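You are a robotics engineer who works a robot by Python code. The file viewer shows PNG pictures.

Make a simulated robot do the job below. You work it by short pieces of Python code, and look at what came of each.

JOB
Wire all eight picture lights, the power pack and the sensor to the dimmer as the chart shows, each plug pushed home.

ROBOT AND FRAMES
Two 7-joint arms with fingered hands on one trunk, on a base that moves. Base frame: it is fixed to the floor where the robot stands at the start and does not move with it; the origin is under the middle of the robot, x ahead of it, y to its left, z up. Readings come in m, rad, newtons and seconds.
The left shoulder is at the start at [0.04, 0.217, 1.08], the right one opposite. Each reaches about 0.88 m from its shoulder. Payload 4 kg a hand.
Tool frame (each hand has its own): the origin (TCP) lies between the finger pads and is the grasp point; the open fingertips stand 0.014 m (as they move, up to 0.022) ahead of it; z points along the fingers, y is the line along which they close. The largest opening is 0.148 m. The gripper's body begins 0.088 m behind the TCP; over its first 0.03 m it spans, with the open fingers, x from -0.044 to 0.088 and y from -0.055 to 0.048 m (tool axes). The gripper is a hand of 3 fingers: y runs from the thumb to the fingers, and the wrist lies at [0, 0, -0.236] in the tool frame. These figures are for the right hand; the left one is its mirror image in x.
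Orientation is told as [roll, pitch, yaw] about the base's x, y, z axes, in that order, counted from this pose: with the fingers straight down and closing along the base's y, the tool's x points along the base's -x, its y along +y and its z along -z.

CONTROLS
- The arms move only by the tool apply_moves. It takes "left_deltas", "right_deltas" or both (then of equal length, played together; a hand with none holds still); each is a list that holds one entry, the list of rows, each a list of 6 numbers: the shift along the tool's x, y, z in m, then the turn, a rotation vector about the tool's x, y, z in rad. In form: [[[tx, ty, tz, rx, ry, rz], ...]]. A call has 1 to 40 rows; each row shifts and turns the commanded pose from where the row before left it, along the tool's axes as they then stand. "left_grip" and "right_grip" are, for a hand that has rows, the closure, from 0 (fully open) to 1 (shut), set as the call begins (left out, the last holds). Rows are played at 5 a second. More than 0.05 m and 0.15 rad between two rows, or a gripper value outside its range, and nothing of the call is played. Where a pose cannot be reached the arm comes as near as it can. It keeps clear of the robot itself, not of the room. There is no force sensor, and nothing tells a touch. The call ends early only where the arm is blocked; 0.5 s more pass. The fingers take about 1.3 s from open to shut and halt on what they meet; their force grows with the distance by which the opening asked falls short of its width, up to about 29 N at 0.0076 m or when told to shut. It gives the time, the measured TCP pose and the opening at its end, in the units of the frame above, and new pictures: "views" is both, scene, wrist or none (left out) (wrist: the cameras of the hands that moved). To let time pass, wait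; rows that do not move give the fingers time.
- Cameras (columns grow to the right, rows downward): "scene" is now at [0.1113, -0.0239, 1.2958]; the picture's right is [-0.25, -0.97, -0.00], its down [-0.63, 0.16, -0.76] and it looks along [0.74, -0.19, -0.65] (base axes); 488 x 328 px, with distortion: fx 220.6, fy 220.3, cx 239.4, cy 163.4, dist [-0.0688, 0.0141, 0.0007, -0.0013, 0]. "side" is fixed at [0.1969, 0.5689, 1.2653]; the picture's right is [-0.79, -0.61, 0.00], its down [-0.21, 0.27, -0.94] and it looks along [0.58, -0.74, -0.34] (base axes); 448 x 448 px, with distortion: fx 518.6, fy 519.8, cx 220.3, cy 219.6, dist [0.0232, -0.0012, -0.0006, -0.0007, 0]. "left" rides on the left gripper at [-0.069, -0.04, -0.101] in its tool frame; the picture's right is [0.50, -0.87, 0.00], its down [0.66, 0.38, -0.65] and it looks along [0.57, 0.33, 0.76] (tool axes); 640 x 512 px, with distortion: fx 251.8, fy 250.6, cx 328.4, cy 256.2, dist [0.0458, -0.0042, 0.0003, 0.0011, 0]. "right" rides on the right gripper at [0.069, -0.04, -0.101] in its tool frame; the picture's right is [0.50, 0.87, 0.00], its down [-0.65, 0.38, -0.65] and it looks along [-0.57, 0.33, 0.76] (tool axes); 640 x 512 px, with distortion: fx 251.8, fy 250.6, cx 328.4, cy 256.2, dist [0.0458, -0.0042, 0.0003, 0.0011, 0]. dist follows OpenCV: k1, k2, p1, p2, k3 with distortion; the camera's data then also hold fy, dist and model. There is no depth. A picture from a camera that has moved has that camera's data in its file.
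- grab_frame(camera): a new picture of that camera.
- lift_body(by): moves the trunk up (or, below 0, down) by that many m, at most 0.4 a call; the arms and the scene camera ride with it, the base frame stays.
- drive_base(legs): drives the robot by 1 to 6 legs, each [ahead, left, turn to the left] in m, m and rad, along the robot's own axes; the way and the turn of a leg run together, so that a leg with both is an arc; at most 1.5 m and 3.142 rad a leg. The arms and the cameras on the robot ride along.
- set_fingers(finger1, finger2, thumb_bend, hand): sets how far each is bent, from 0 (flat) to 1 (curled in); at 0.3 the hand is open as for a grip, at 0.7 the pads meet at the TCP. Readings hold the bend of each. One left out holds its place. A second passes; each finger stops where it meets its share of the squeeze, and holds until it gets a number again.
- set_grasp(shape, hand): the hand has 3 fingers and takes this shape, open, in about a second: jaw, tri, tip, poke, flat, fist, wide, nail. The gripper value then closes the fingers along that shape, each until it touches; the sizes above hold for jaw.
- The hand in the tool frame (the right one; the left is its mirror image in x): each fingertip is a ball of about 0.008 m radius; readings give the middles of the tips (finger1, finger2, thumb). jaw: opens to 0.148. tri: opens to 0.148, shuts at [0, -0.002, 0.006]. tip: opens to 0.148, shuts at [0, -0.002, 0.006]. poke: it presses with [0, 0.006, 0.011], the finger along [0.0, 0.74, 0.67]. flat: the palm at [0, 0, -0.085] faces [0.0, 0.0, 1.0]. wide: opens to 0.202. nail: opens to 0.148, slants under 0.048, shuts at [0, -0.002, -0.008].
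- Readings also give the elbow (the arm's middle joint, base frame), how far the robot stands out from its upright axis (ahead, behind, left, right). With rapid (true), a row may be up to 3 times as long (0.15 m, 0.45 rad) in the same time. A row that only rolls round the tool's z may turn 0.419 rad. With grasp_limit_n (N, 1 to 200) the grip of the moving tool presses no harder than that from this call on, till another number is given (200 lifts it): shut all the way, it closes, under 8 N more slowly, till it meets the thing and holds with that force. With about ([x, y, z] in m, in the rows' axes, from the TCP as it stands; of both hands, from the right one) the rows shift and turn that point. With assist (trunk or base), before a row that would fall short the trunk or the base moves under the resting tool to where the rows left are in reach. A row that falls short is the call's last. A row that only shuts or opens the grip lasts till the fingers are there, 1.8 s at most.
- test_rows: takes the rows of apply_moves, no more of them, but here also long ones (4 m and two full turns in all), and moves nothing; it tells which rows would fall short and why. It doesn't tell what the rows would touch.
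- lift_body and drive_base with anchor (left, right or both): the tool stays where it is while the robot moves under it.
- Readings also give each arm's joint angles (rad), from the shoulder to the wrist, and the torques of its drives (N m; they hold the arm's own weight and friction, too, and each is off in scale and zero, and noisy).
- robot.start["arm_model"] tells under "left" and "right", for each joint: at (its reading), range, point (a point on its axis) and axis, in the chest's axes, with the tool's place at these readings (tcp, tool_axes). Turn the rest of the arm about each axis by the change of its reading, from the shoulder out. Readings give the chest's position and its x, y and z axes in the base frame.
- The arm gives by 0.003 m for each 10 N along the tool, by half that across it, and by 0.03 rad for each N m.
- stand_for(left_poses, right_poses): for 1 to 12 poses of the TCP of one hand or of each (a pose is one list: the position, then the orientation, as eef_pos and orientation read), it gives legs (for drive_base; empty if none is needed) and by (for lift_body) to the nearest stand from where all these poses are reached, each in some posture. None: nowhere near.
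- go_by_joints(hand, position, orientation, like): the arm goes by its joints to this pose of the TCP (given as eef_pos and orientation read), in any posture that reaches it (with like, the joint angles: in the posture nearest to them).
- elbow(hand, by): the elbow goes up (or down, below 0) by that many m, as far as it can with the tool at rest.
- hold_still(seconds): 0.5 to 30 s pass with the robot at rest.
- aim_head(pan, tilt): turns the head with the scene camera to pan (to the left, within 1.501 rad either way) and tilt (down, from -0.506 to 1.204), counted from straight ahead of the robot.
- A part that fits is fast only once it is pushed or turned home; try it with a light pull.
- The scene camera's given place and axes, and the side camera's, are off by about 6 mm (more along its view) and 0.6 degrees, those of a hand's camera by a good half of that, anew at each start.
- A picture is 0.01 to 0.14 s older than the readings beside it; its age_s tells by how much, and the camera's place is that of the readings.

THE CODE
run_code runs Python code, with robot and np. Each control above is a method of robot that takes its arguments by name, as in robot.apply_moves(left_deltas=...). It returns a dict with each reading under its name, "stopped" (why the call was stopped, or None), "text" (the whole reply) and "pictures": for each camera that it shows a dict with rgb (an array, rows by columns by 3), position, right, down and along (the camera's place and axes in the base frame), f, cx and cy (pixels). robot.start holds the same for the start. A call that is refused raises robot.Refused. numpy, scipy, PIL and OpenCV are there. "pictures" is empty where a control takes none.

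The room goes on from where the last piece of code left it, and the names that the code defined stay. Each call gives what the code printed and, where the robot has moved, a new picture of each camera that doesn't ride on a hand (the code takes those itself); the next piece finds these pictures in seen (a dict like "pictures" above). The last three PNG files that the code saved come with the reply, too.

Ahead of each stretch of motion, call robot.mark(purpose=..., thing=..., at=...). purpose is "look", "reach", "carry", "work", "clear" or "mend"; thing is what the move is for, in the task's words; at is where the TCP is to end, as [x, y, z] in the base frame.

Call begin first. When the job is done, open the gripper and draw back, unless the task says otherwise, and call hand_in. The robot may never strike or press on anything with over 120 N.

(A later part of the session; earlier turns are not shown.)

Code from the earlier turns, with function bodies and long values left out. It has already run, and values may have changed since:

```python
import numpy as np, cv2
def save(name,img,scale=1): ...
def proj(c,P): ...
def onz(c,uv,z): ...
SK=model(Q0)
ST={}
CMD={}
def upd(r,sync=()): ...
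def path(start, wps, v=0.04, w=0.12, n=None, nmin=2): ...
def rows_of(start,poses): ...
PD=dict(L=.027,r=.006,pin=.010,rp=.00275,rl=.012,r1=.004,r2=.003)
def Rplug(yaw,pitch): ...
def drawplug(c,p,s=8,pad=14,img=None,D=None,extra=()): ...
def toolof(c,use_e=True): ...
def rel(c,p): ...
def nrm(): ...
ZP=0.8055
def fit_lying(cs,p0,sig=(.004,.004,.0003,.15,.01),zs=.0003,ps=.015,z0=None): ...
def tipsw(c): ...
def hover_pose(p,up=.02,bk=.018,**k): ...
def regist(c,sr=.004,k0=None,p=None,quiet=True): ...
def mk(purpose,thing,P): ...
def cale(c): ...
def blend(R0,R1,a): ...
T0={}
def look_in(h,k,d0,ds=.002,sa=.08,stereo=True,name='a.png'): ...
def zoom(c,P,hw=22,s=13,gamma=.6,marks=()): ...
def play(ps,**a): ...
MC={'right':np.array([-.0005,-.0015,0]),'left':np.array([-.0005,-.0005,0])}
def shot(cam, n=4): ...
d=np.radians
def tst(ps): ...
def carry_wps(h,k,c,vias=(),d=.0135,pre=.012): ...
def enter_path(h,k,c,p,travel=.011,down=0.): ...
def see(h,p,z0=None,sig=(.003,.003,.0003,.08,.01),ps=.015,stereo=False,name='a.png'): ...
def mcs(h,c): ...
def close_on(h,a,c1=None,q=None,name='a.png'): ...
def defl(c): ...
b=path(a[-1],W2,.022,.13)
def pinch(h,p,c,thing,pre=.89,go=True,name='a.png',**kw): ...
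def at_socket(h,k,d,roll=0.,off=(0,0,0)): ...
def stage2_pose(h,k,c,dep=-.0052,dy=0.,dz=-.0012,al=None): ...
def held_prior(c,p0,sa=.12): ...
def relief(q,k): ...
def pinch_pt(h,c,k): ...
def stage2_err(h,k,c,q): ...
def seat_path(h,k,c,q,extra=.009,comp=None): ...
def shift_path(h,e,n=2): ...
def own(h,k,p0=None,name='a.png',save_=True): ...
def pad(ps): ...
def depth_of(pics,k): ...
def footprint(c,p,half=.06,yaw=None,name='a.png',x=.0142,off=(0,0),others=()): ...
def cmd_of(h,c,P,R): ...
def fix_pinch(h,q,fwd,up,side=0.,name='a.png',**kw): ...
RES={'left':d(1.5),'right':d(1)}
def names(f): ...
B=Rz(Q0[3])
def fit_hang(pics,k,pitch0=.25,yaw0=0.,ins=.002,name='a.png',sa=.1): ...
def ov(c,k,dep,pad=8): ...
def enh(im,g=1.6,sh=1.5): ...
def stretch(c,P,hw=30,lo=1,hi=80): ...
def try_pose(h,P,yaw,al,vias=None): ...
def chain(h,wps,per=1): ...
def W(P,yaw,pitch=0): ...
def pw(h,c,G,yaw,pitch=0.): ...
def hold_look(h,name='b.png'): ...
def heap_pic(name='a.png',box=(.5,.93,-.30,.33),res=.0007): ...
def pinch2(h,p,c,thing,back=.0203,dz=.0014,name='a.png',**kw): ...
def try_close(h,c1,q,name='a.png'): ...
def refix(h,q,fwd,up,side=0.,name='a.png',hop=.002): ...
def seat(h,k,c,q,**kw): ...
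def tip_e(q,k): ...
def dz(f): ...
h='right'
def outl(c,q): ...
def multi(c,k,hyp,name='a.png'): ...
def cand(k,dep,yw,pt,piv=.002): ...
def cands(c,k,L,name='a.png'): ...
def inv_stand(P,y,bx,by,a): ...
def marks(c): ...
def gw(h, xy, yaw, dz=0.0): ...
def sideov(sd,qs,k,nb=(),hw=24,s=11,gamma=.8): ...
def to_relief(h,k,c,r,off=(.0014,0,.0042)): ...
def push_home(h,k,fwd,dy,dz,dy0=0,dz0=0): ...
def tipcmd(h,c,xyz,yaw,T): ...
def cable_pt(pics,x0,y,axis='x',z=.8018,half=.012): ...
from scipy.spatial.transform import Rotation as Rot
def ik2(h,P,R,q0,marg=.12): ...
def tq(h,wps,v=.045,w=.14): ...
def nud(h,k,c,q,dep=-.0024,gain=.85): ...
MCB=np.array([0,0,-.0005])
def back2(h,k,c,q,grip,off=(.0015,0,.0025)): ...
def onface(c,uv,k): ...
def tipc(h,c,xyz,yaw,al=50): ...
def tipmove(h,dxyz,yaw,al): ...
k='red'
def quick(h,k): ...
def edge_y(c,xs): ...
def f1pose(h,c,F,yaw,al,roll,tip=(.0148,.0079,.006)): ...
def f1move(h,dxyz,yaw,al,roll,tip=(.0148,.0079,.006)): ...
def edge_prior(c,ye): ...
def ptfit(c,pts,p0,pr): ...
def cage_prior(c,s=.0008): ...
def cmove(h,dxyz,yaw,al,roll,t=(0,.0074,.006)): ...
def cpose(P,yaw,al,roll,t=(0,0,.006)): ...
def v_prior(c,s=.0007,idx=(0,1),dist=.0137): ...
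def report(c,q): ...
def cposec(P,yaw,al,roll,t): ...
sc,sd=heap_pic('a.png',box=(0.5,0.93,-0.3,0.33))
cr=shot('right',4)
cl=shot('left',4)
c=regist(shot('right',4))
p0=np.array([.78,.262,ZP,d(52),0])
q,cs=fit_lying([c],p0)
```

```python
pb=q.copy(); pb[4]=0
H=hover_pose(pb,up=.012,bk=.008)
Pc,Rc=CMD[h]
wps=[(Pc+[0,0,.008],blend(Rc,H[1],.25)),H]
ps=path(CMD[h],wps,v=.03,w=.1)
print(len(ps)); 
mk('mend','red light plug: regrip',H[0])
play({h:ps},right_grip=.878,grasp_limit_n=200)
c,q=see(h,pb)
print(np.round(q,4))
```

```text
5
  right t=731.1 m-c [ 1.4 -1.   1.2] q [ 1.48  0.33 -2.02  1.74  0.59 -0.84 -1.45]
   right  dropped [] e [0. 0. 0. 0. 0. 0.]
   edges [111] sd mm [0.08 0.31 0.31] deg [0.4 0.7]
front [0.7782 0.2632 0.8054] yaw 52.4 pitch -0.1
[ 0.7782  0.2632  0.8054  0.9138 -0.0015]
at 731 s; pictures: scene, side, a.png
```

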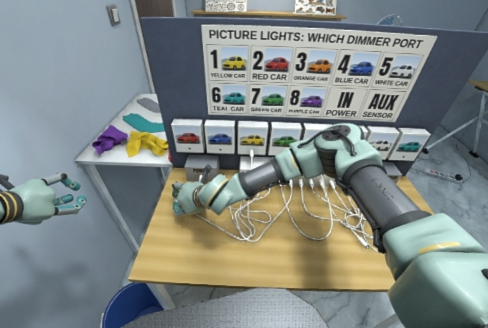

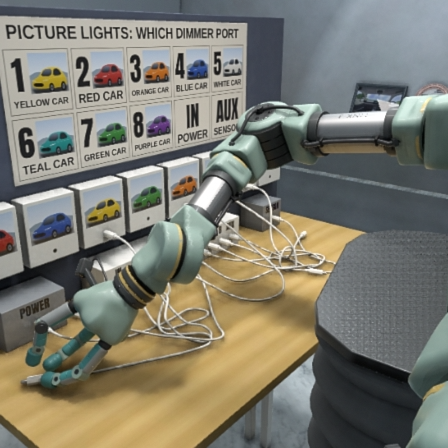

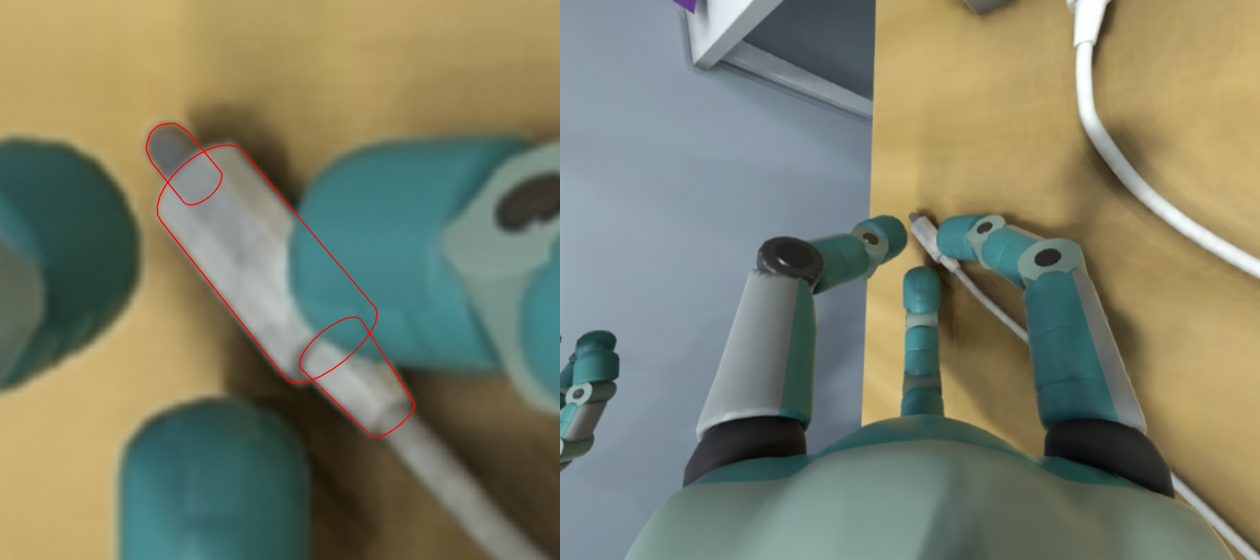

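```python
pb=q.copy(); pb[4]=0
out=pinch(h,pb,c,'red light plug',go=False,back=.0203,dz=.0004)
print(type(out), len(out) if hasattr(out,'__len__') else out)
dz('pinch_eval'); dz('pinch_path'); dz('refix'); dz('rel'); dz('defl')
```

```text
settled m-c [-0.8  0.5 -0. ]
  right t=732.6 m-c [ 0.9 -3.   0.5] q [ 1.46  0.3  -2.02  1.69  0.59 -0.81 -1.46]
   right  dropped [] e [0. 0. 0. 0. 0. 0.]
   edges [100] sd mm [0.09 0.29 0.29] deg [0.4 0.7]
front [0.7788 0.2619 0.8055] yaw 52.6 pitch -0.1
  settled m-c [-0.2 -2.4  1.3]
  right before squeeze: behind 21.0 side 0.3 tips above axis 1.4 defl 1.4 yaw err -0.3
  NOT squeezed
<class 'tuple'> 2
pinch_eval (h, p, zt=None, go=True, name='a.png', zmax=0.0031) regist shot h 3 CALL CALL =>c1; fit_lying c1 BUILD_LIST p (0.0015, 0.0015, 0.0003, 0.06, 0.01) zt ('sig', 'z0') CALL_KW UNPACK_SEQUENCE =>q, cs1; print '  settled m-c' np round|self mcs h, c1 CALL 1000.0 * 1 CALL CALL POP_TOP toolof c1 CALL UNPACK_SEQUENCE =>Pt, Rt; Pt, Rt SIDE h BINARY_SUBSCR 0.0074 0.006 BUILD_LIST @ + =>G; Rz q 3 BINARY_SUBSCR CALL None None BUILD_SLICE 0 BUILD_TUPLE BINARY_SUBSCR =>X, q; None 3 BINARY_SLICE G - X @ =>a, q; None 3 BINARY_SLICE G - Rz q 3 BINARY_SUBSCR CALL None None BUILD_SLICE 1 BUILD_TUPLE BINARY_SUBSCR @ =>sd, G; 2 BINARY_SUBSCR q 2 BINARY_SUBSCR - =>zz; defl c1 CALL =>dfl; print '  %s before squeeze: behind %.1f side %.1f tips above axis %.1f defl %.1f yaw err %.1f' h, a 1000.0 * sd 1000.0 * zz 1000.0 * dfl np degrees|self np arcsin|self Rt None None BUILD_SLICE 0 BUILD_TUPLE BINARY_SUBSCR X @ CALL CALL BUILD_TUPLE % CALL POP_TOP go TO_BOOL to L4 0.0172 a SWAP COPY bool(<) to L1 0.0215 bool(<) to L4 to L2 POP_TOP to L4 abs sd CALL 0.0025 bool(<) to L4 -0.0005 zz SWAP COPY bool(<) to L3 zmax bool(<) to L5 to L4 POP_TOP save name drawplug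 cs1 0 BINARY_SUBSCR q 14 ('pad',) CALL_KW 0.75 CALL POP_TOP print '  NOT squeezed' CALL POP_TOP c1, q BUILD_TUPLE RETURN_VALUE close_on h, a cs1 0 BINARY_SUBSCR q, name CALL RETURN_VALUE
pinch_path (h, p, c, back=0.019, dz=0.0012, zt=None, n=5, side=0.0) grasp_pose p, back dz, zt ('zt',) CALL_KW UNPACK_SEQUENCE =>P, R; to_cmd h, c P, R CALL UNPACK_SEQUENCE =>Pc, Rc; mcs h, c CALL =>mc; print '  settled m-c' np round|self mc 1000.0 * 1 CALL CALL POP_TOP Pc np r_ 0.5 mc None 2 BINARY_SLICE MC h BINARY_SUBSCR None 2 BINARY_SLICE - * mc 2 BINARY_SUBSCR 0.0003 - BUILD_TUPLE BINARY_SUBSCR + =>Pc; path CMD h BINARY_SUBSCR Pc BUILD_LIST (0, 0, 0.01) LIST_EXTEND + 0.002 Rz p 3 BINARY_SUBSCR CALL None None BUILD_SLICE 0 BUILD_TUPLE BINARY_SUBSCR * - side Rz p 3 BINARY_SUBSCR CALL None None BUILD_SLICE 1 BUILD_TUPLE BINARY_SUBSCR * + Rc BUILD_TUPLE Pc, Rc BUILD_TUPLE BUILD_LIST n ('n',) CALL_KW RETURN_VALUE
refix (h, q, fwd, up, side=0.0, name='a.png', hop=0.002) CMD h BINARY_SUBSCR UNPACK_SEQUENCE =>Pc, Rc; Pc Rz q 3 BINARY_SUBSCR CALL fwd, side up BUILD_LIST @ + =>E; play h, Pc E + 2 / 0 0 hop BUILD_LIST + Rc BUILD_TUPLE E 0 0 hop 0.5 * BUILD_LIST + Rc BUILD_TUPLE E, Rc BUILD_TUPLE BUILD_LIST BUILD_MAP CALL POP_TOP pinch_eval h, q False name ('go', 'name') CALL_KW UNPACK_SEQUENCE =>c1, q1; try_close h, c1 q1, name CALL RETURN_VALUE
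rel (c, p) pinch_of c CALL UNPACK_SEQUENCE =>G, R; Rplug p 3 BINARY_SUBSCR p 4 BINARY_SUBSCR CALL None None BUILD_SLICE 0 BUILD_TUPLE BINARY_SUBSCR =>X, p; None 3 BINARY_SLICE G - =>d, d; X @ =>a, d; a, X * - =>e, R; T X @ =>Xt; 'ahead %.1f side %.1f up %.1f | alpha %.1f yaw-in-hand %.1f' a 1000.0 * e, R None None BUILD_SLICE 0 BUILD_TUPLE BINARY_SUBSCR @ 1000.0 * e np cross|self R None None BUILD_SLICE 0 BUILD_TUPLE BINARY_SUBSCR X CALL @ 1000.0 * np degrees|self np arctan2|self Xt 2 BINARY_SUBSCR Xt 1 BINARY_SUBSCR UNARY_NEGATIVE CALL CALL np degrees|self np arcsin|self Xt 0 BINARY_SUBSCR CALL CALL BUILD_TUPLE % RETURN_VALUE
defl (c) round float c 'cam' BINARY_SUBSCR 'right' bool(==) to L1 330.0 np mean|self far_u c CALL CALL - CALL 1 CALL RETURN_VALUE np mean|self far_u c CALL CALL 330.8 - CALL 1 CALL RETURN_VALUE
at 733 s; pictures: scene, side, a.png
```

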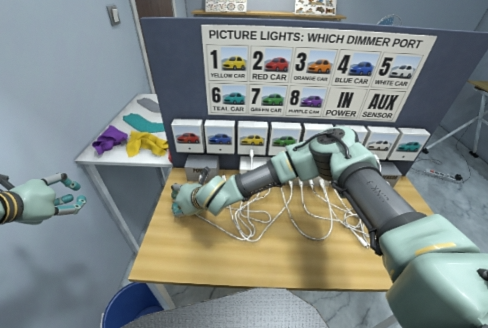

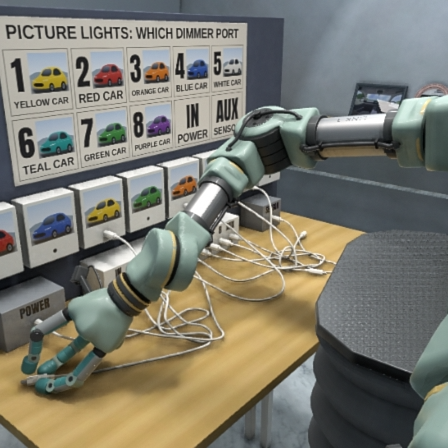

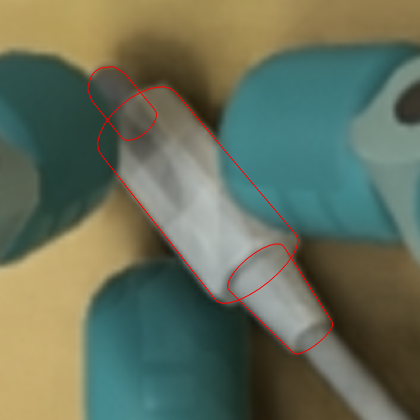

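```python
c1,q1=out
c,q=close_on(h,.021)
print(rel(c,q), mcs(h,c))
wps=carry_wps(h,k,c,vias=[pw(h,c,(.772,.247,.83),48)],pre=.012)
for P,R in wps: print(np.round(P,4))
print(tq(h,wps,v=.048,w=.145))
```

```text
tips [[10.7, 3.7, 6.7], [-12.1, 4.2, 6.7], [0.5, -16.0, 6.0]]
   right  dropped [] e [0. 0. 0. 0. 0. 0.]
   edges [88] sd mm [0.09 0.44 0.46] deg [0.6 0.9]
front [0.7809 0.2648 0.8046] yaw 53.1 pitch -0.2 | ahead 21.1 side 0.6 up -2.0 | alpha 50.0 yaw-in-hand -0.8
  after squeeze: defl 3.8
ahead 21.1 side 0.6 up -2.0 | alpha 50.0 yaw-in-hand -0.8 [ 0.0001 -0.0019 -0.0011]
[0.7694 0.2461 0.8405]
[0.8578 0.2246 0.9306]
[0.8698 0.2243 0.9306]
(9, 'every row is in reach')
at 734 s; pictures: scene, side, a.png
```

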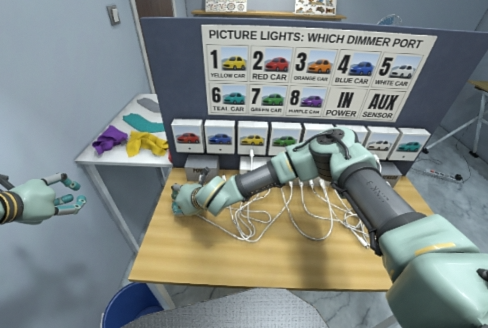

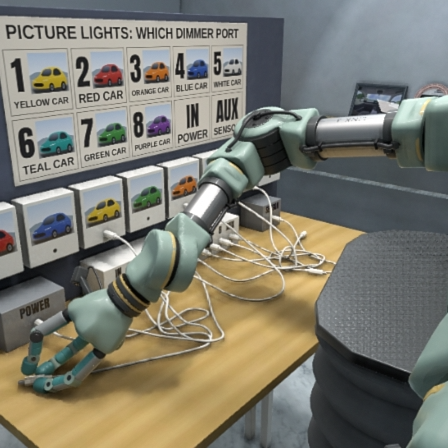

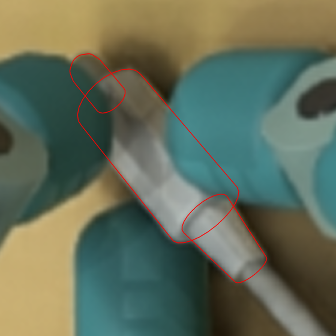

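```python
def go_in(h,k,c,vias,bias=(0,0,.003),travel=.0095,pre=.010,v=.048,w=.145,lim=(3.0,4.5)):
    wps=carry_wps(h,k,c,vias=vias,pre=pre)
    b_=np.array(bias)
    wps=wps[:-2]+[(wps[-2][0]+b_,wps[-2][1]),(wps[-1][0]+b_,wps[-1][1])]
    ps=path(CMD[h],wps,v=v,w=w)
    n=len(ps)
    while max(np.linalg.norm(r[3:]) for r in np.array(rows_of(CMD[h],ps)))>.149 or max(np.linalg.norm(r[:3]) for r in np.array(rows_of(CMD[h],ps)))>.0495:
        n+=1; ps=path(CMD[h],wps,v=v,w=w,n=n)
    print('rows',n)
    mk('carry',k+' plug',ps[-1][0])
    t0=ST['time_s']
    play({h:ps})
    c,q,cs=quick(h,k)
    e=tip_e(q,k)*1e3
    if abs(e[1])>lim[0] or abs(e[2])>lim[1] or e[0]>-0.3:
        cmd=-tip_e(q,k)*.9+[-.0025,0,0]
        play({h:shift_path(h,cmd,2)})
        c,q,cs=quick(h,k)
        e=tip_e(q,k)*1e3
        if abs(e[1])>lim[0] or abs(e[2])>lim[1]:
            save('a.png',drawplug(cs[0],q,pad=14,extra=[SK[k]])); print('NOT entered'); return c,q
    c0,q0=cs[0],q
    play({h:enter_path(h,k,c,q,travel=travel)})
    print('air time',ST['time_s']-t0)
    c,q,os_=look_in(h,k,-.0055,stereo=False)
    save('b.png',drawplug(c0,q0,pad=14,extra=[SK[k]]))
    return c,q
dz('shift_path'); dz('tip_e'); dz('rows_of')
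```

```text
shift_path (h, e, n=2) CMD h BINARY_SUBSCR UNPACK_SEQUENCE =>Pc, Rc; path CMD h BINARY_SUBSCR Pc Rz Q0 3 BINARY_SUBSCR CALL e @ + Rc BUILD_TUPLE BUILD_LIST n ('n',) CALL_KW RETURN_VALUE
tip_e (q, k) Rplug q 3 BINARY_SUBSCR q 4 BINARY_SUBSCR CALL None None BUILD_SLICE 0 BUILD_TUPLE BINARY_SUBSCR =>X, q; None 3 BINARY_SLICE PD 'pin' BINARY_SUBSCR X * + SK k BINARY_SUBSCR - B @ RETURN_VALUE
rows_of (start, poses) start UNPACK_SEQUENCE =>P, R; BUILD_LIST =>rows; poses GET_ITER to L4 UNPACK_SEQUENCE =>p, r; rows append|self np r_ R T p, P - @ Rot from_matrix|self R T r @ CALL as_rotvec|self CALL BUILD_TUPLE BINARY_SUBSCR GET_ITER x SWAP BUILD_LIST SWAP GET_ITER to L3 =>x; float x CALL LIST_APPEND to L2 END_FOR POP_TOP SWAP =>x; CALL POP_TOP p, r =>R, P; to L1 END_FOR POP_TOP rows RETURN_VALUE SWAP POP_TOP SWAP =>x; RERAISE
at 734 s; pictures: none, as the robot has not moved
```

```python
c,q=go_in(h,'red',c,[pw(h,c,(.774,.248,.832),45)])
```

```text
rows 9
  right t=735.9 m-c [-0.3 -2.4  1.7] q [ 1.63  0.02 -1.87  1.31  1.31 -1.66 -0.85]
   right red dropped [] e [ 0.7  0.2  0.1 -0.2  0.6  0.1]
   edges [73] sd mm [0.41 0.36 0.65] deg [0.8 1.4]
   ahead 21.9 side 0.2 up -2.7 | alpha 51.4 yaw-in-hand -2.4 defl 1.9 tip [-3.9  1.4  1.1] yaw/pitch [ 1.7 -1.4]
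  right t=739.9 m-c [ 1.8 -0.   1.1] q [ 1.61 -0.01 -1.88  1.23  1.28 -1.64 -0.88]
air time 6.2999999999999545
   right  dropped [] e [0. 0. 0. 0. 0. 0.]
   edges [74] sd mm [0.33 0.28 0.38] deg [1.3 2.3]
   front vs red: depth -7.3 side 0.9 up -1.7 | tip side 0.4 up 0.3 | yaw -3.2 pitch 12.1
  defl -1.8 ahead 14.0 side 1.2 up -6.9 | alpha 39.4 yaw-in-hand 1.0 F 3.1 thumb gap 0.9
at 740 s; pictures: scene, side, a.png, b.png
```

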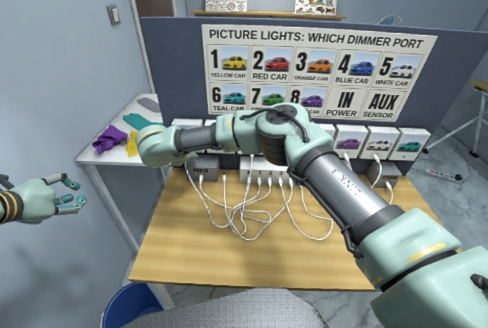

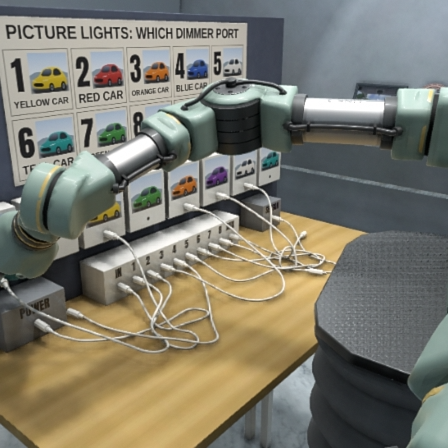

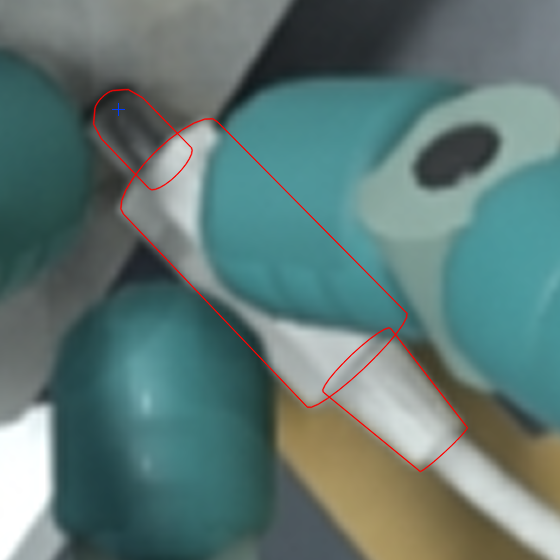

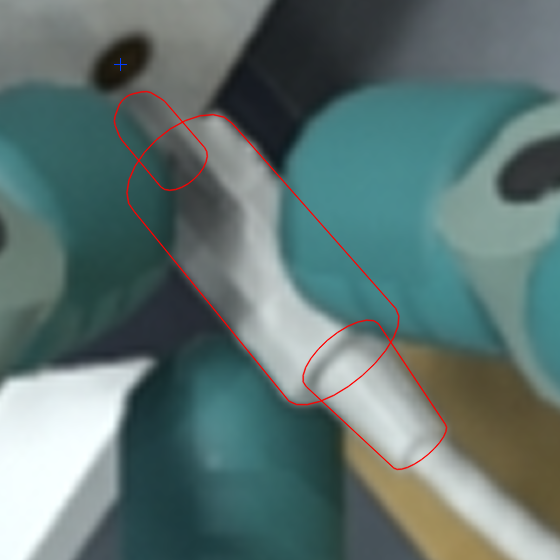

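```python
sd=shot('side',4); cl=shot('left',4); cr=shot('right',4)
print(ST['time_s'], np.round(np.array(ST['right_fingertips'])*1e3,1), np.round((tipsw(regist(cr))-SK[k])@B*1e3,1))
save('a.png',np.hstack([zoom(cale(sd),SK[k]-[.02,0,0],hw=40,s=8),cv2.resize(cl['rgb'],(800,640))]))
save('b.png',cv2.resize(cr['rgb'],(960,768)))
print(CMD['left'][0], ST['left_joint angles'])
```

```text
right  dropped [] e [0. 0. 0. 0. 0. 0.]
739.9 [[  8.6   6.9   6.2]
 [ -9.3   5.5   6.4]
 [  0.5 -16.    6. ]] [[-23.3  -6.    1.7]
 [-21.6  11.9   2.6]
 [ -8.9   1.6  19.7]]
Traceback (most recent call last):
  File "code454", line 3, in <module>
    save('a.png',np.hstack([zoom(cale(sd),SK[k]-[.02,0,0],hw=40,s=8),cv2.resize(cl['rgb'],(800,640))]))
                            ~~~~^^^^^^^^^^^^^^^^^^^^^^^^^^^^^^^^^^^^
  File "code124", line 3, in zoom
    lo,hi=np.percentile(im,.5),np.percentile(im,99.7); im=(np.clip((im-lo)/(hi-lo),0,1)**gamma*255).astype(np.uint8); o=cv2.resize(im,None,fx=s,fy=s,interpolation=cv2.INTER_CUBIC)
          ~~~~~~~~~~~~~^^^^^^^
IndexError: index -1 is out of bounds for axis 0 with size 0
at 740 s; pictures: none, as the robot has not moved
```

```python
save('a.png',np.hstack([cv2.resize(sd['rgb'][150:400,0:250],(750,750),interpolation=cv2.INTER_CUBIC),cv2.resize(cl['rgb'],(938,750))]))
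save('b.png',cv2.resize(cr['rgb'],(960,768)))
print(CMD['left'][0], ST['left_joint angles'])
```

```text
[0.664  0.4707 0.9497] [0.572, 0.951, -0.37, 2.119, 1.346, -1.477, -2.34]
at 740 s; pictures: a.png, b.png
```

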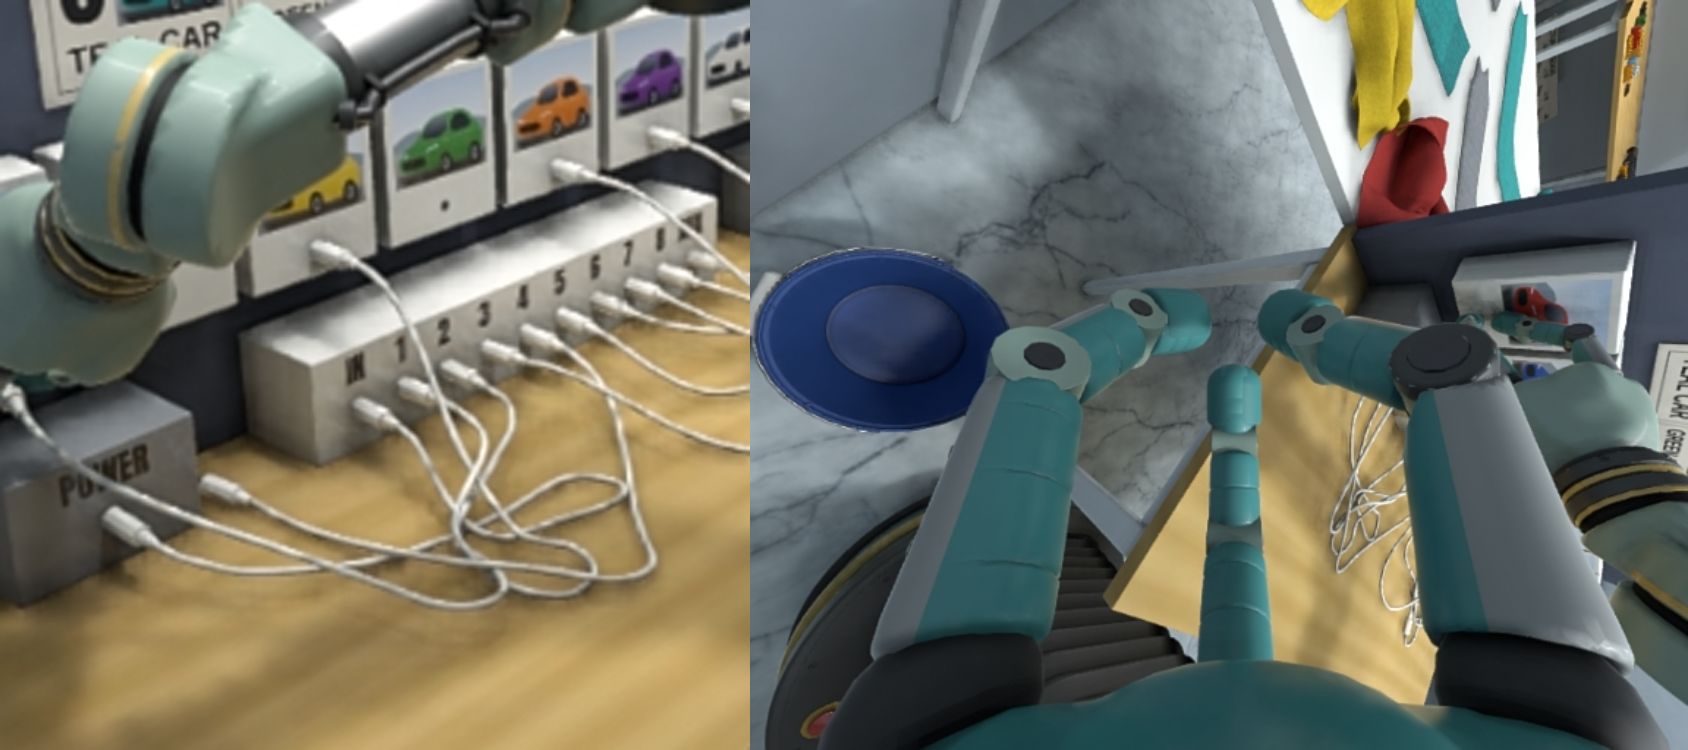

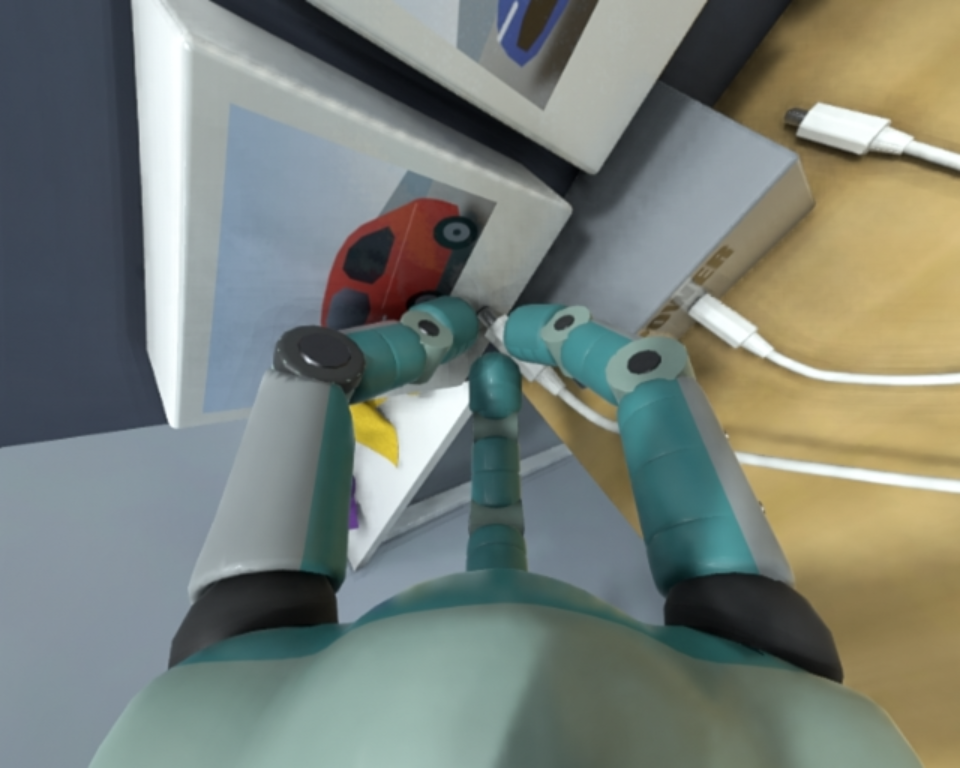

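```python
print([ (k_,v) for k_,v in ST.items() if 'right' in k_ and ('bend' in k_ or 'finger' in k_)])
mk('work','red plug: enter the socket',CMD[h][0])
upd(robot.set_fingers(thumb_bend=.685,hand='right'))
cr=shot('right',2)
print(ST['time_s'], np.round(np.array(ST['right_fingertips'])*1e3,1))
save('a.png',zoom(cale(regist(cr)),SK[k]-[.015,0,0],hw=40,s=8))
```

```text
[('right_finger_gap', 0.0098), ('right_bend', [0.68, 0.68, 0.66]), ('right_fingertips', [[0.0086, 0.0069, 0.0062], [-0.0093, 0.0055, 0.0064], [0.0005, -0.016, 0.006]])]
741.0 [[  9.    6.    6.1]
 [-10.5   5.5   6.1]
 [ -0.3 -10.4   6. ]]
   right  dropped [] e [0. 0. 0. 0. 0. 0.]
at 741 s; pictures: scene, side, a.png
```

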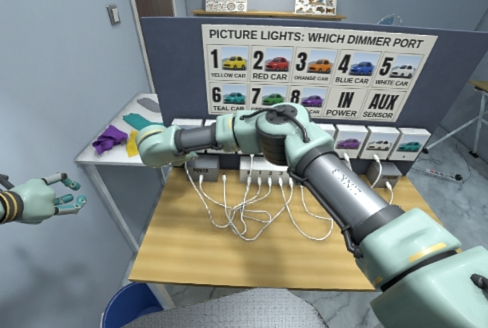

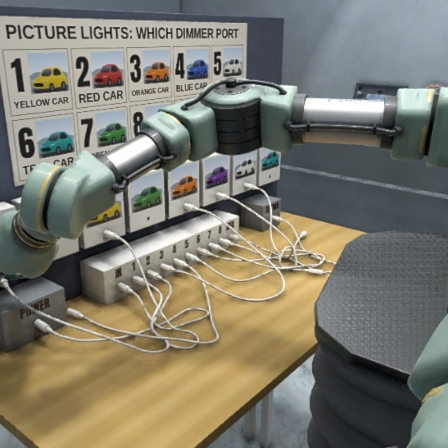

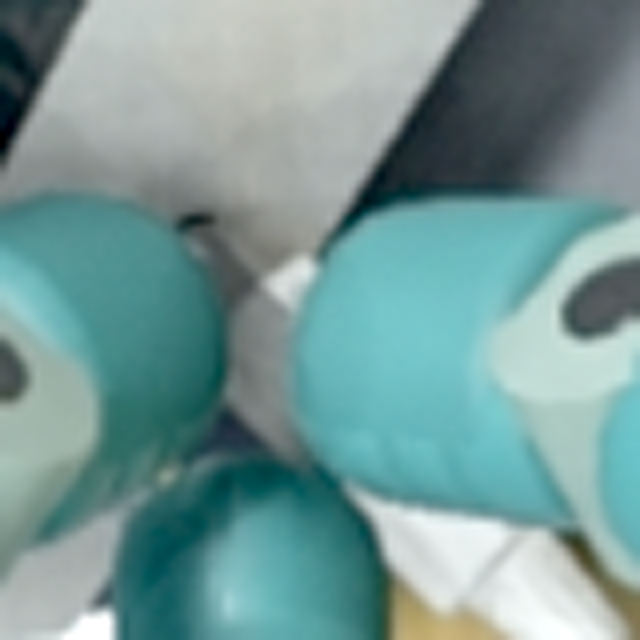

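```python
dz('fit_in')
c=regist(shot(h,4))
q=fit_hang([c],k,pitch0=.21,yaw0=-.05,ins=.0022,name='a.png',sa=.04)
print(ST['time_s'],rel(c,q), np.round((tipsw(c)-SK[k])@B*1e3,1), mcs(h,c)@B, np.round(np.array(ST['right_fingertips'])*1e3,1))
```

```text
fit_in (pics, k, d0=-0.004, name='a.png', pad=14, ds=0.004, sa=0.05) k d0 ds sa B pics GET_ITER x SWAP BUILD_LIST SWAP GET_ITER to L2 =>x; masked_cam x k CALL LIST_APPEND to L1 END_FOR POP_TOP =>cs; =>x; Rz Q0 3 BINARY_SUBSCR CALL =>B; B d0 ds k sa BUILD_TUPLE <code object pr at 0x7f0a297e5430, file "<string>", line 4> MAKE_FUNCTION closure =>pr; search cs np r_ SK k BINARY_SUBSCR d0 nrm CALL * + Q0 3 BINARY_SUBSCR 0 BUILD_TUPLE BINARY_SUBSCR (0.003, 0.0007, 0.0007, 0.04, 0.04) pr 900 ('n',) CALL_KW =>q; fit_edge cs, q pr (1.5, 1.2, 1.2) ('rngs',) CALL_KW =>q; sock_err q k CALL POP_TOP name TO_BOOL to L5 save name np hstack|self cs GET_ITER x SWAP BUILD_LIST SWAP GET_ITER to L4 =>x; drawplug x, q pad SK k BINARY_SUBSCR BUILD_LIST ('pad', 'extra') CALL_KW LIST_APPEND to L3 END_FOR POP_TOP SWAP =>x; CALL CALL POP_TOP q RETURN_VALUE SWAP POP_TOP SWAP =>x; RERAISE SWAP POP_TOP SWAP =>x; RERAISE
   right  dropped [] e [0. 0. 0. 0. 0. 0.]
   edges [54] sd mm [0.33 0.33 0.42] deg [1.  1.7]
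   front vs red: depth -7.5 side 0.7 up -1.9 | tip side 0.0 up 0.3 | yaw -3.8 pitch 13.5
741.0 ahead 13.2 side 1.5 up -7.9 | alpha 38.1 yaw-in-hand 1.6 [[-22.6  -6.6   2.6]
 [-21.5  12.9   2.9]
 [-12.1   2.3  15.4]] [0.0004 0.0013 0.0006] [[  9.    6.    6.1]
 [-10.5   5.5   6.1]
 [ -0.3 -10.4   6. ]]
at 741 s; pictures: a.png
```

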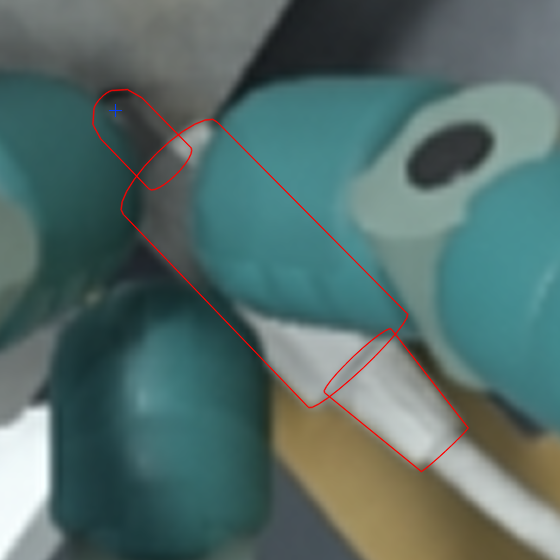

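```python
Pt,Rt=toolof(c); Pc,Rc=CMD[h]
piv=SK[k]+.002*nrm()+(Pc-Pt)
def lev(a,sh):
    Rr=Rot.from_rotvec(B[:,1]*d(a)).as_matrix()
    return (piv+Rr@(Pc-piv)+B@np.array(sh)*1e-3, Rr@Rc)
ps=[lev(4.5,(.8,-1.2,1.0)),lev(8,(2.2,-2.2,2.0)),lev(8,(3.8,-2.4,2.3))]
T0[h]=np.array(ST[h+'_joint torques'])
play({h:ps})
cr=shot('right',2)
print(ST['time_s'], np.round(np.array(ST['right_fingertips'])*1e3,1))
save('a.png',cv2.resize(cr['rgb'][150:350,230:430],(800,800),interpolation=cv2.INTER_CUBIC))
```

```text
right t=742.2 m-c [ 0.3 -2.1  1.2] q [ 1.62 -0.   -1.81  1.13  1.42 -1.61 -1.06]
742.2 [[  6.6   5.1   4. ]
 [ -7.3   4.5   5.1]
 [  0.3 -11.3   4.5]]
at 742 s; pictures: scene, side, a.png
```

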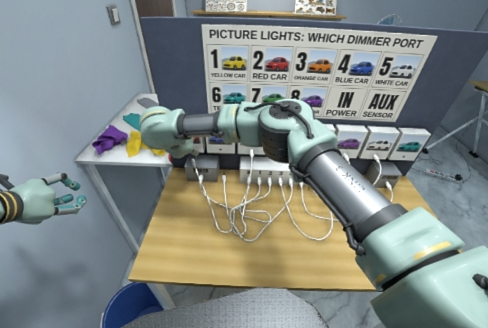

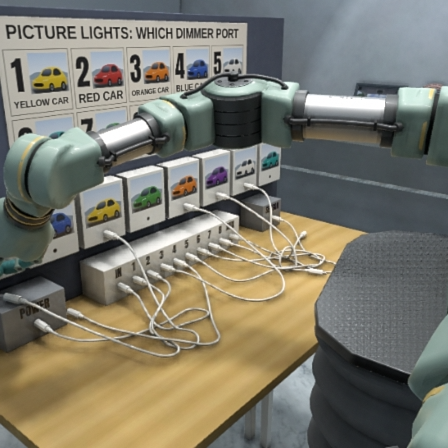

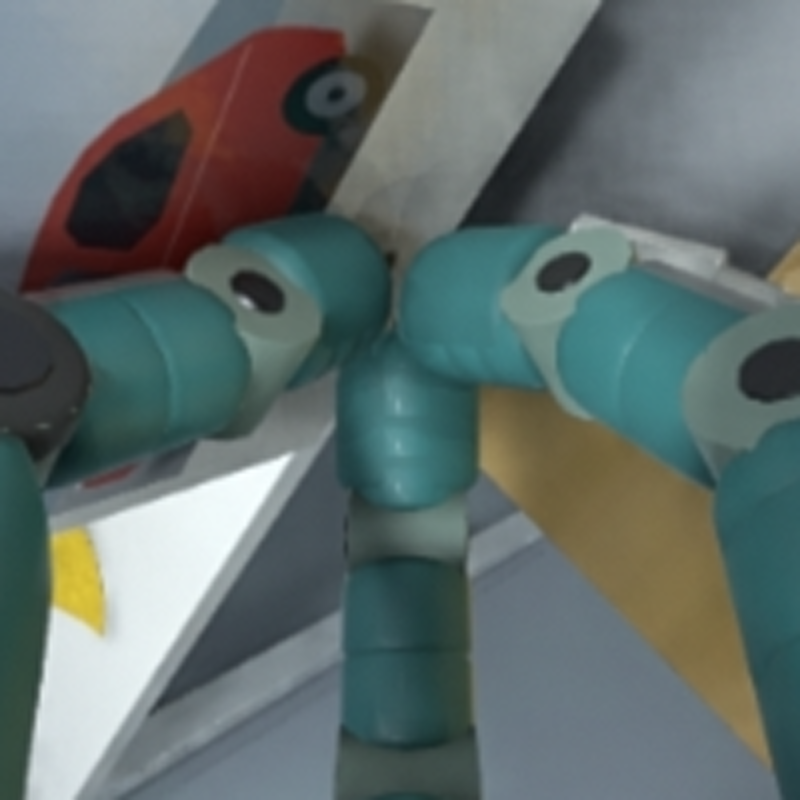

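```python
sd=shot('side',4); cr=shot('right',4); sc=shot('scene',4); cl=shot('left',4)
print(ST['time_s'])
save('a.png',np.hstack([cv2.resize(sd['rgb'][230:360,0:130],(780,780),interpolation=cv2.INTER_CUBIC),cv2.resize(cr['rgb'][100:400,280:580],(780,780),interpolation=cv2.INTER_CUBIC)]))
save('b.png',np.hstack([cv2.resize(sc['rgb'][130:230,160:260],(700,700),interpolation=cv2.INTER_CUBIC),cv2.resize(cl['rgb'][150:350,380:580],(700,700),interpolation=cv2.INTER_CUBIC)]))
```

```text
742.2
at 742 s; pictures: a.png, b.png
```

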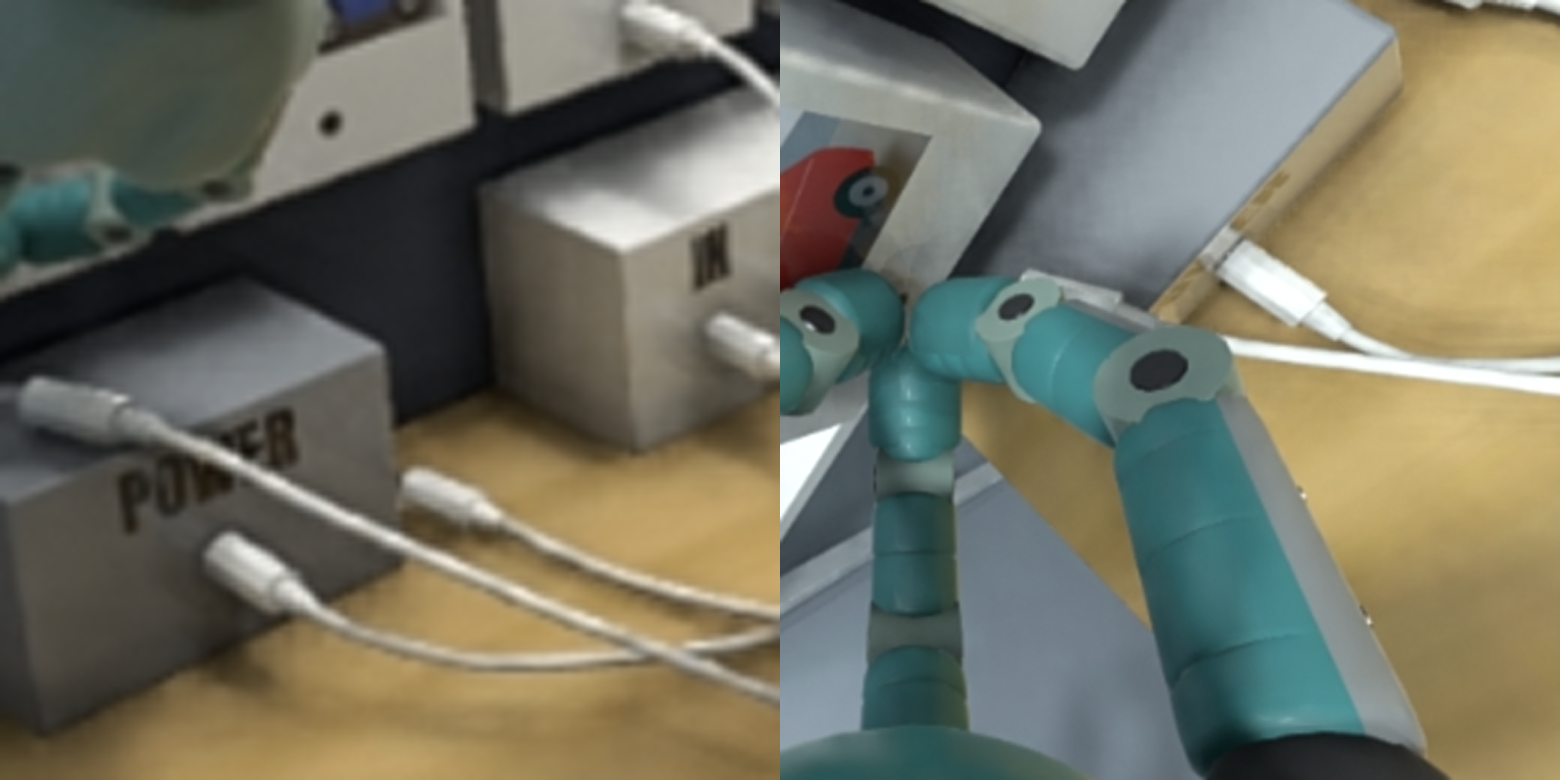

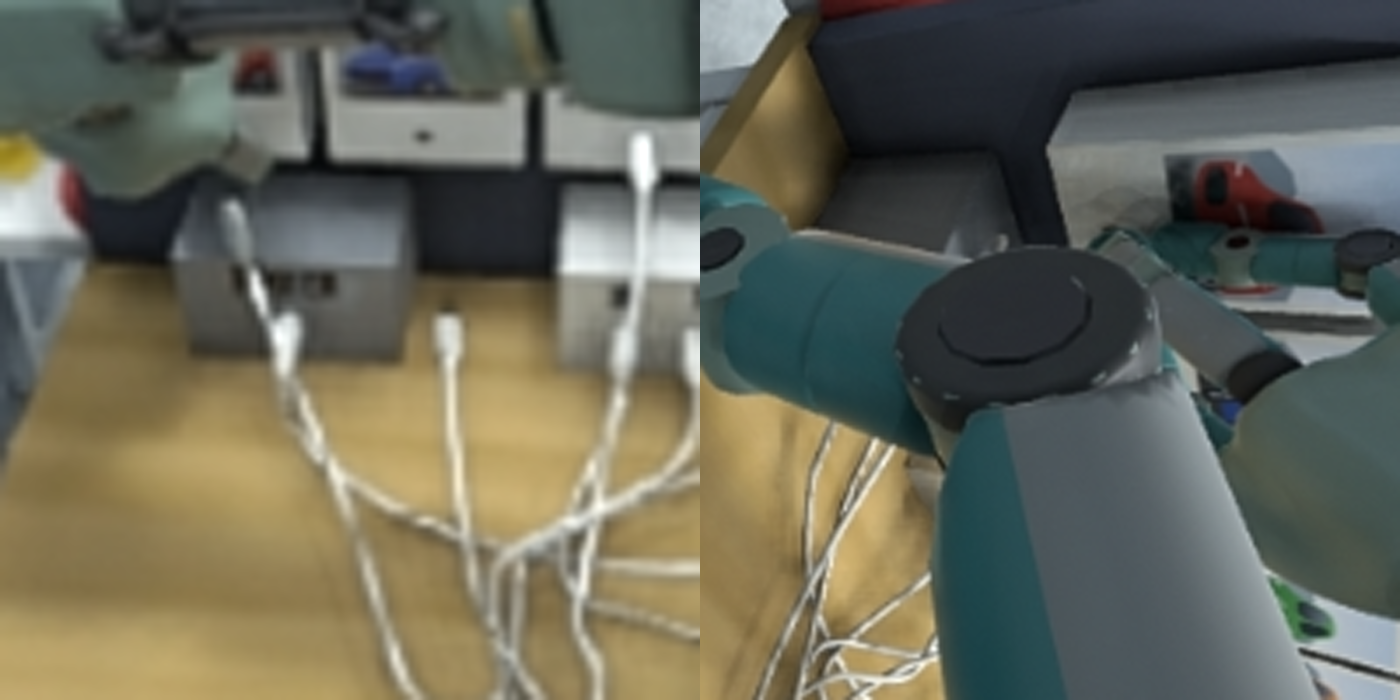

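```python
dz('ptfit')
c=regist(cr); 
sdc=cale(sd); scc=cale(sc)
print(onz(sdc,(25/6+0,230+397/6),.878), onz(sdc,(125/6,230+420/6),.875), onz(sdc,(165/6,230+437/6),.873))
print(onz(scc,(160+228/7,130+203/7),.878), onz(scc,(160+240/7,130+248/7),.875))
p0=np.array([.903,.224,.879,d(20),d(8)])
q,cs=fit_lying([c,sd],p0,sig=(.004,.004,.003,.15,.1),zs=.005,ps=.2,z0=.878)
save('a.png',np.hstack([drawplug(cs[0],q,pad=22),drawplug(cs[1],q,pad=22)]))
```

```text
ptfit (c, pts, p0, pr) pts pr cc cale c CALL =>cc; cc pr pts BUILD_TUPLE <code object f at 0x7f0a297e6230, file "code421", line 3> MAKE_FUNCTION closure =>f; least_squares f, p0 BUILD_LIST (0.001, 0.001, 0.001, 0.02, 0.02) LIST_EXTEND ('x_scale',) CALL_KW =>r, r; x np round|self r fun 1 CALL BUILD_TUPLE RETURN_VALUE
   right  dropped [] e [0. 0. 0. 0. 0. 0.]
[0.8996 0.2158 0.878 ] [0.8738 0.2039 0.875 ] [0.8613 0.2007 0.873 ]
[0.9001 0.2143 0.878 ] [0.8695 0.2034 0.875 ]
   edges [58, 44] sd mm [0.23 0.17 0.38] deg [0.4 1.1]
front [0.8983 0.215  0.878 ] yaw 22.7 pitch 4.6
at 742 s; pictures: a.png
```

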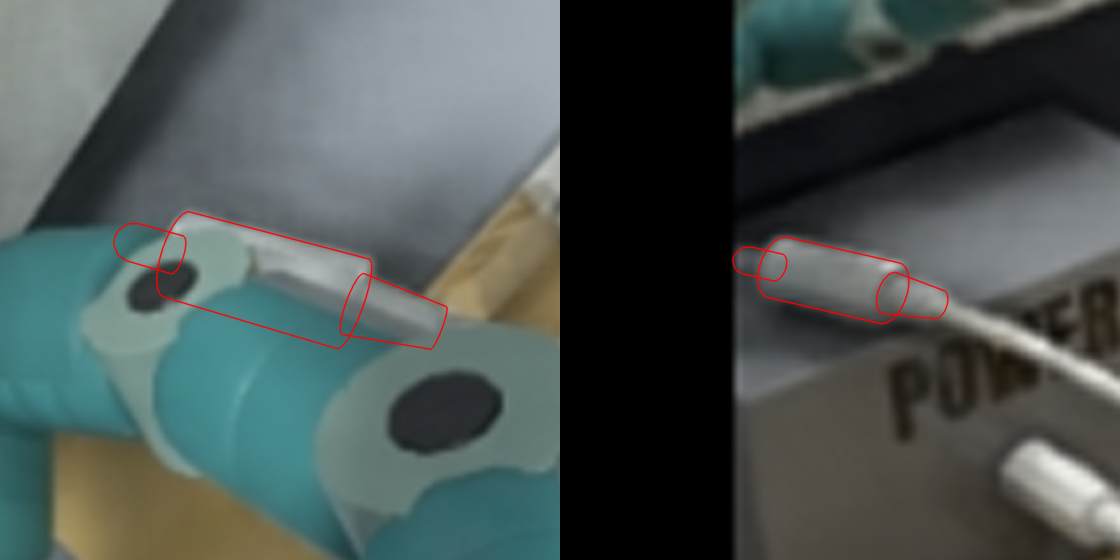

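```python
pb=q.copy()
ZT=.8763
H=hover_pose(pb,up=.014,bk=.007,zt=ZT)
Pc,Rc=CMD[h]
wps=[(Pc-.012*nrm()+[0,0,-.002],blend(Rc,H[1],.2)),H]
ps=path(CMD[h],wps,v=.02,w=.11)
print(len(ps),np.round(H[0],4),np.round(Pc,4))
if tst({h:ps}):
    mk('mend','red light plug: pick it from the power pack',H[0])
    play({h:ps[:2]})
    play({h:ps[2:]},right_grip=.878)
    c=regist(shot(h,4)); sd=shot('side',4)
    q,cs=fit_lying([c,sd],pb,sig=(.002,.002,.002,.08,.06),zs=.003,ps=.15,z0=.878)
    save('a.png',np.hstack([drawplug(cs[0],q,pad=22),drawplug(cs[1],q,pad=22)]))
```

```text
6 [0.874  0.2049 0.8998] [0.8884 0.2211 0.9374]
6 rows: every row is in reach
right fingertips at the last pose, as now bent (base frame): [[0.878, 0.198, 0.893], [0.874, 0.21, 0.894], [0.885, 0.208, 0.906]]
  right t=743.3 m-c [ 1.5 -1.4 -0.4] q [ 1.62  0.08 -1.82  1.31  1.31 -1.54 -1.06]
  right t=744.8 m-c [ 0.7 -0.7 -0.3] q [ 1.54  0.27 -1.85  1.53  0.96 -1.24 -1.28]
   right  dropped [] e [0. 0. 0. 0. 0. 0.]
   edges [101, 11] sd mm [0.32 0.59 0.75] deg [0.9 1.6]
front [0.8988 0.2171 0.8757] yaw 21.9 pitch 7.8
at 745 s; pictures: scene, side, a.png
```

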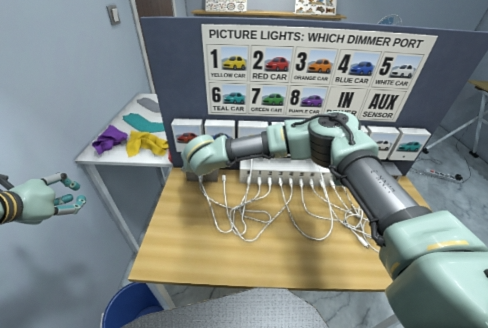

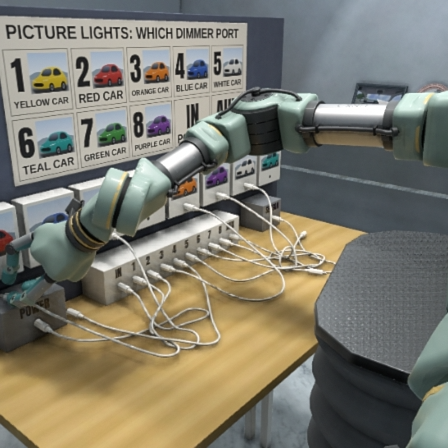

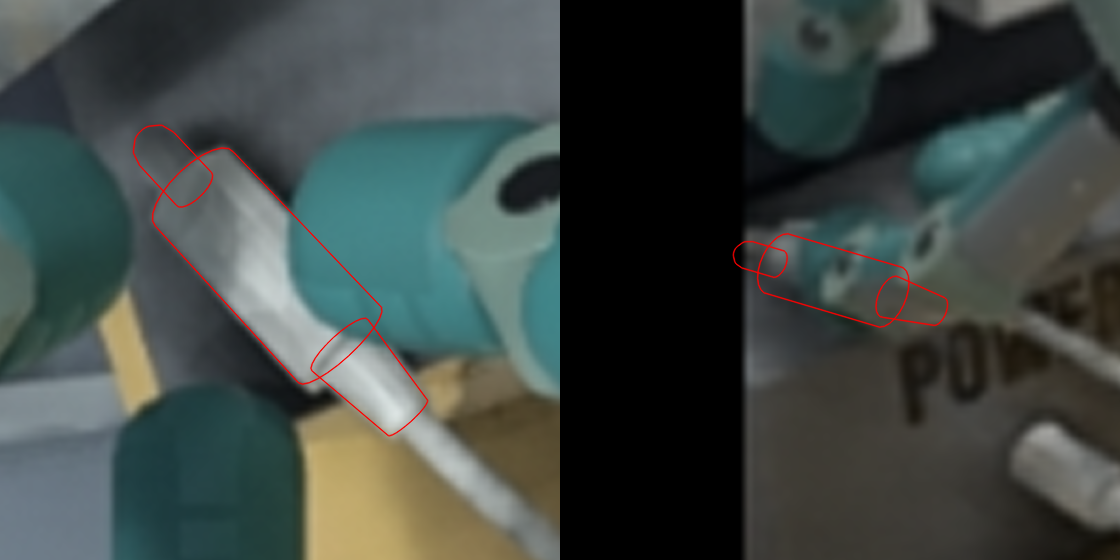

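```python
cprev=regist(cr)
q,cs=fit_lying([c,cprev],pb,sig=(.002,.002,.002,.08,.06),zs=.003,ps=.15,z0=.877)
print('rear',q[:3]-.0251*Rplug(q[3],q[4])[:,0])
save('a.png',np.hstack([drawplug(cs[0],q,pad=22),drawplug(cs[1],q,pad=22)]))
def box_ov(cc,zt,x0=.8695):
    im=cc['rgb'].copy(); s=2; im=cv2.resize(im,None,fx=s,fy=s,interpolation=cv2.INTER_CUBIC)
    f=SK['POWER']
    pts=[f+B@np.array([a,b_,0])+[0,0,zt-f[2]] for a,b_ in [(.05,-.054),(0,-.054),(0,.055),(.05,.055)]]
    L=[pts[i]+(pts[i+1]-pts[i])*t for i in range(3) for t in np.linspace(0,1,12)]
    for P in L:
        u=np.array(proj(cc,P)).ravel(); cv2.circle(im,(int((u[0]+.5)*s),int((u[1]+.5)*s)),2,(255,0,0),-1)
    return im
save('b.png',np.hstack([box_ov(cale(c),.869)[100:800,400:1280],box_ov(cale(cprev),.869)[100:800,400:1280]]))
print(list(SK.keys()))
```

```text
right  dropped [] e [0. 0. 0. 0. 0. 0.]
   edges [106, 58] sd mm [0.18 0.24 0.35] deg [0.5 1.1]
front [0.8976 0.2147 0.8785] yaw 22.3 pitch 7.2
rear [0.8745 0.2053 0.8754]
['IN', 'p1', 'p2', 'p3', 'p4', 'p5', 'p6', 'p7', 'p8', 'AUX', 'red', 'blue', 'yellow', 'green', 'orange', 'purple', 'white', 'teal', 'POWER', 'SENSOR']
at 745 s; pictures: a.png, b.png
```

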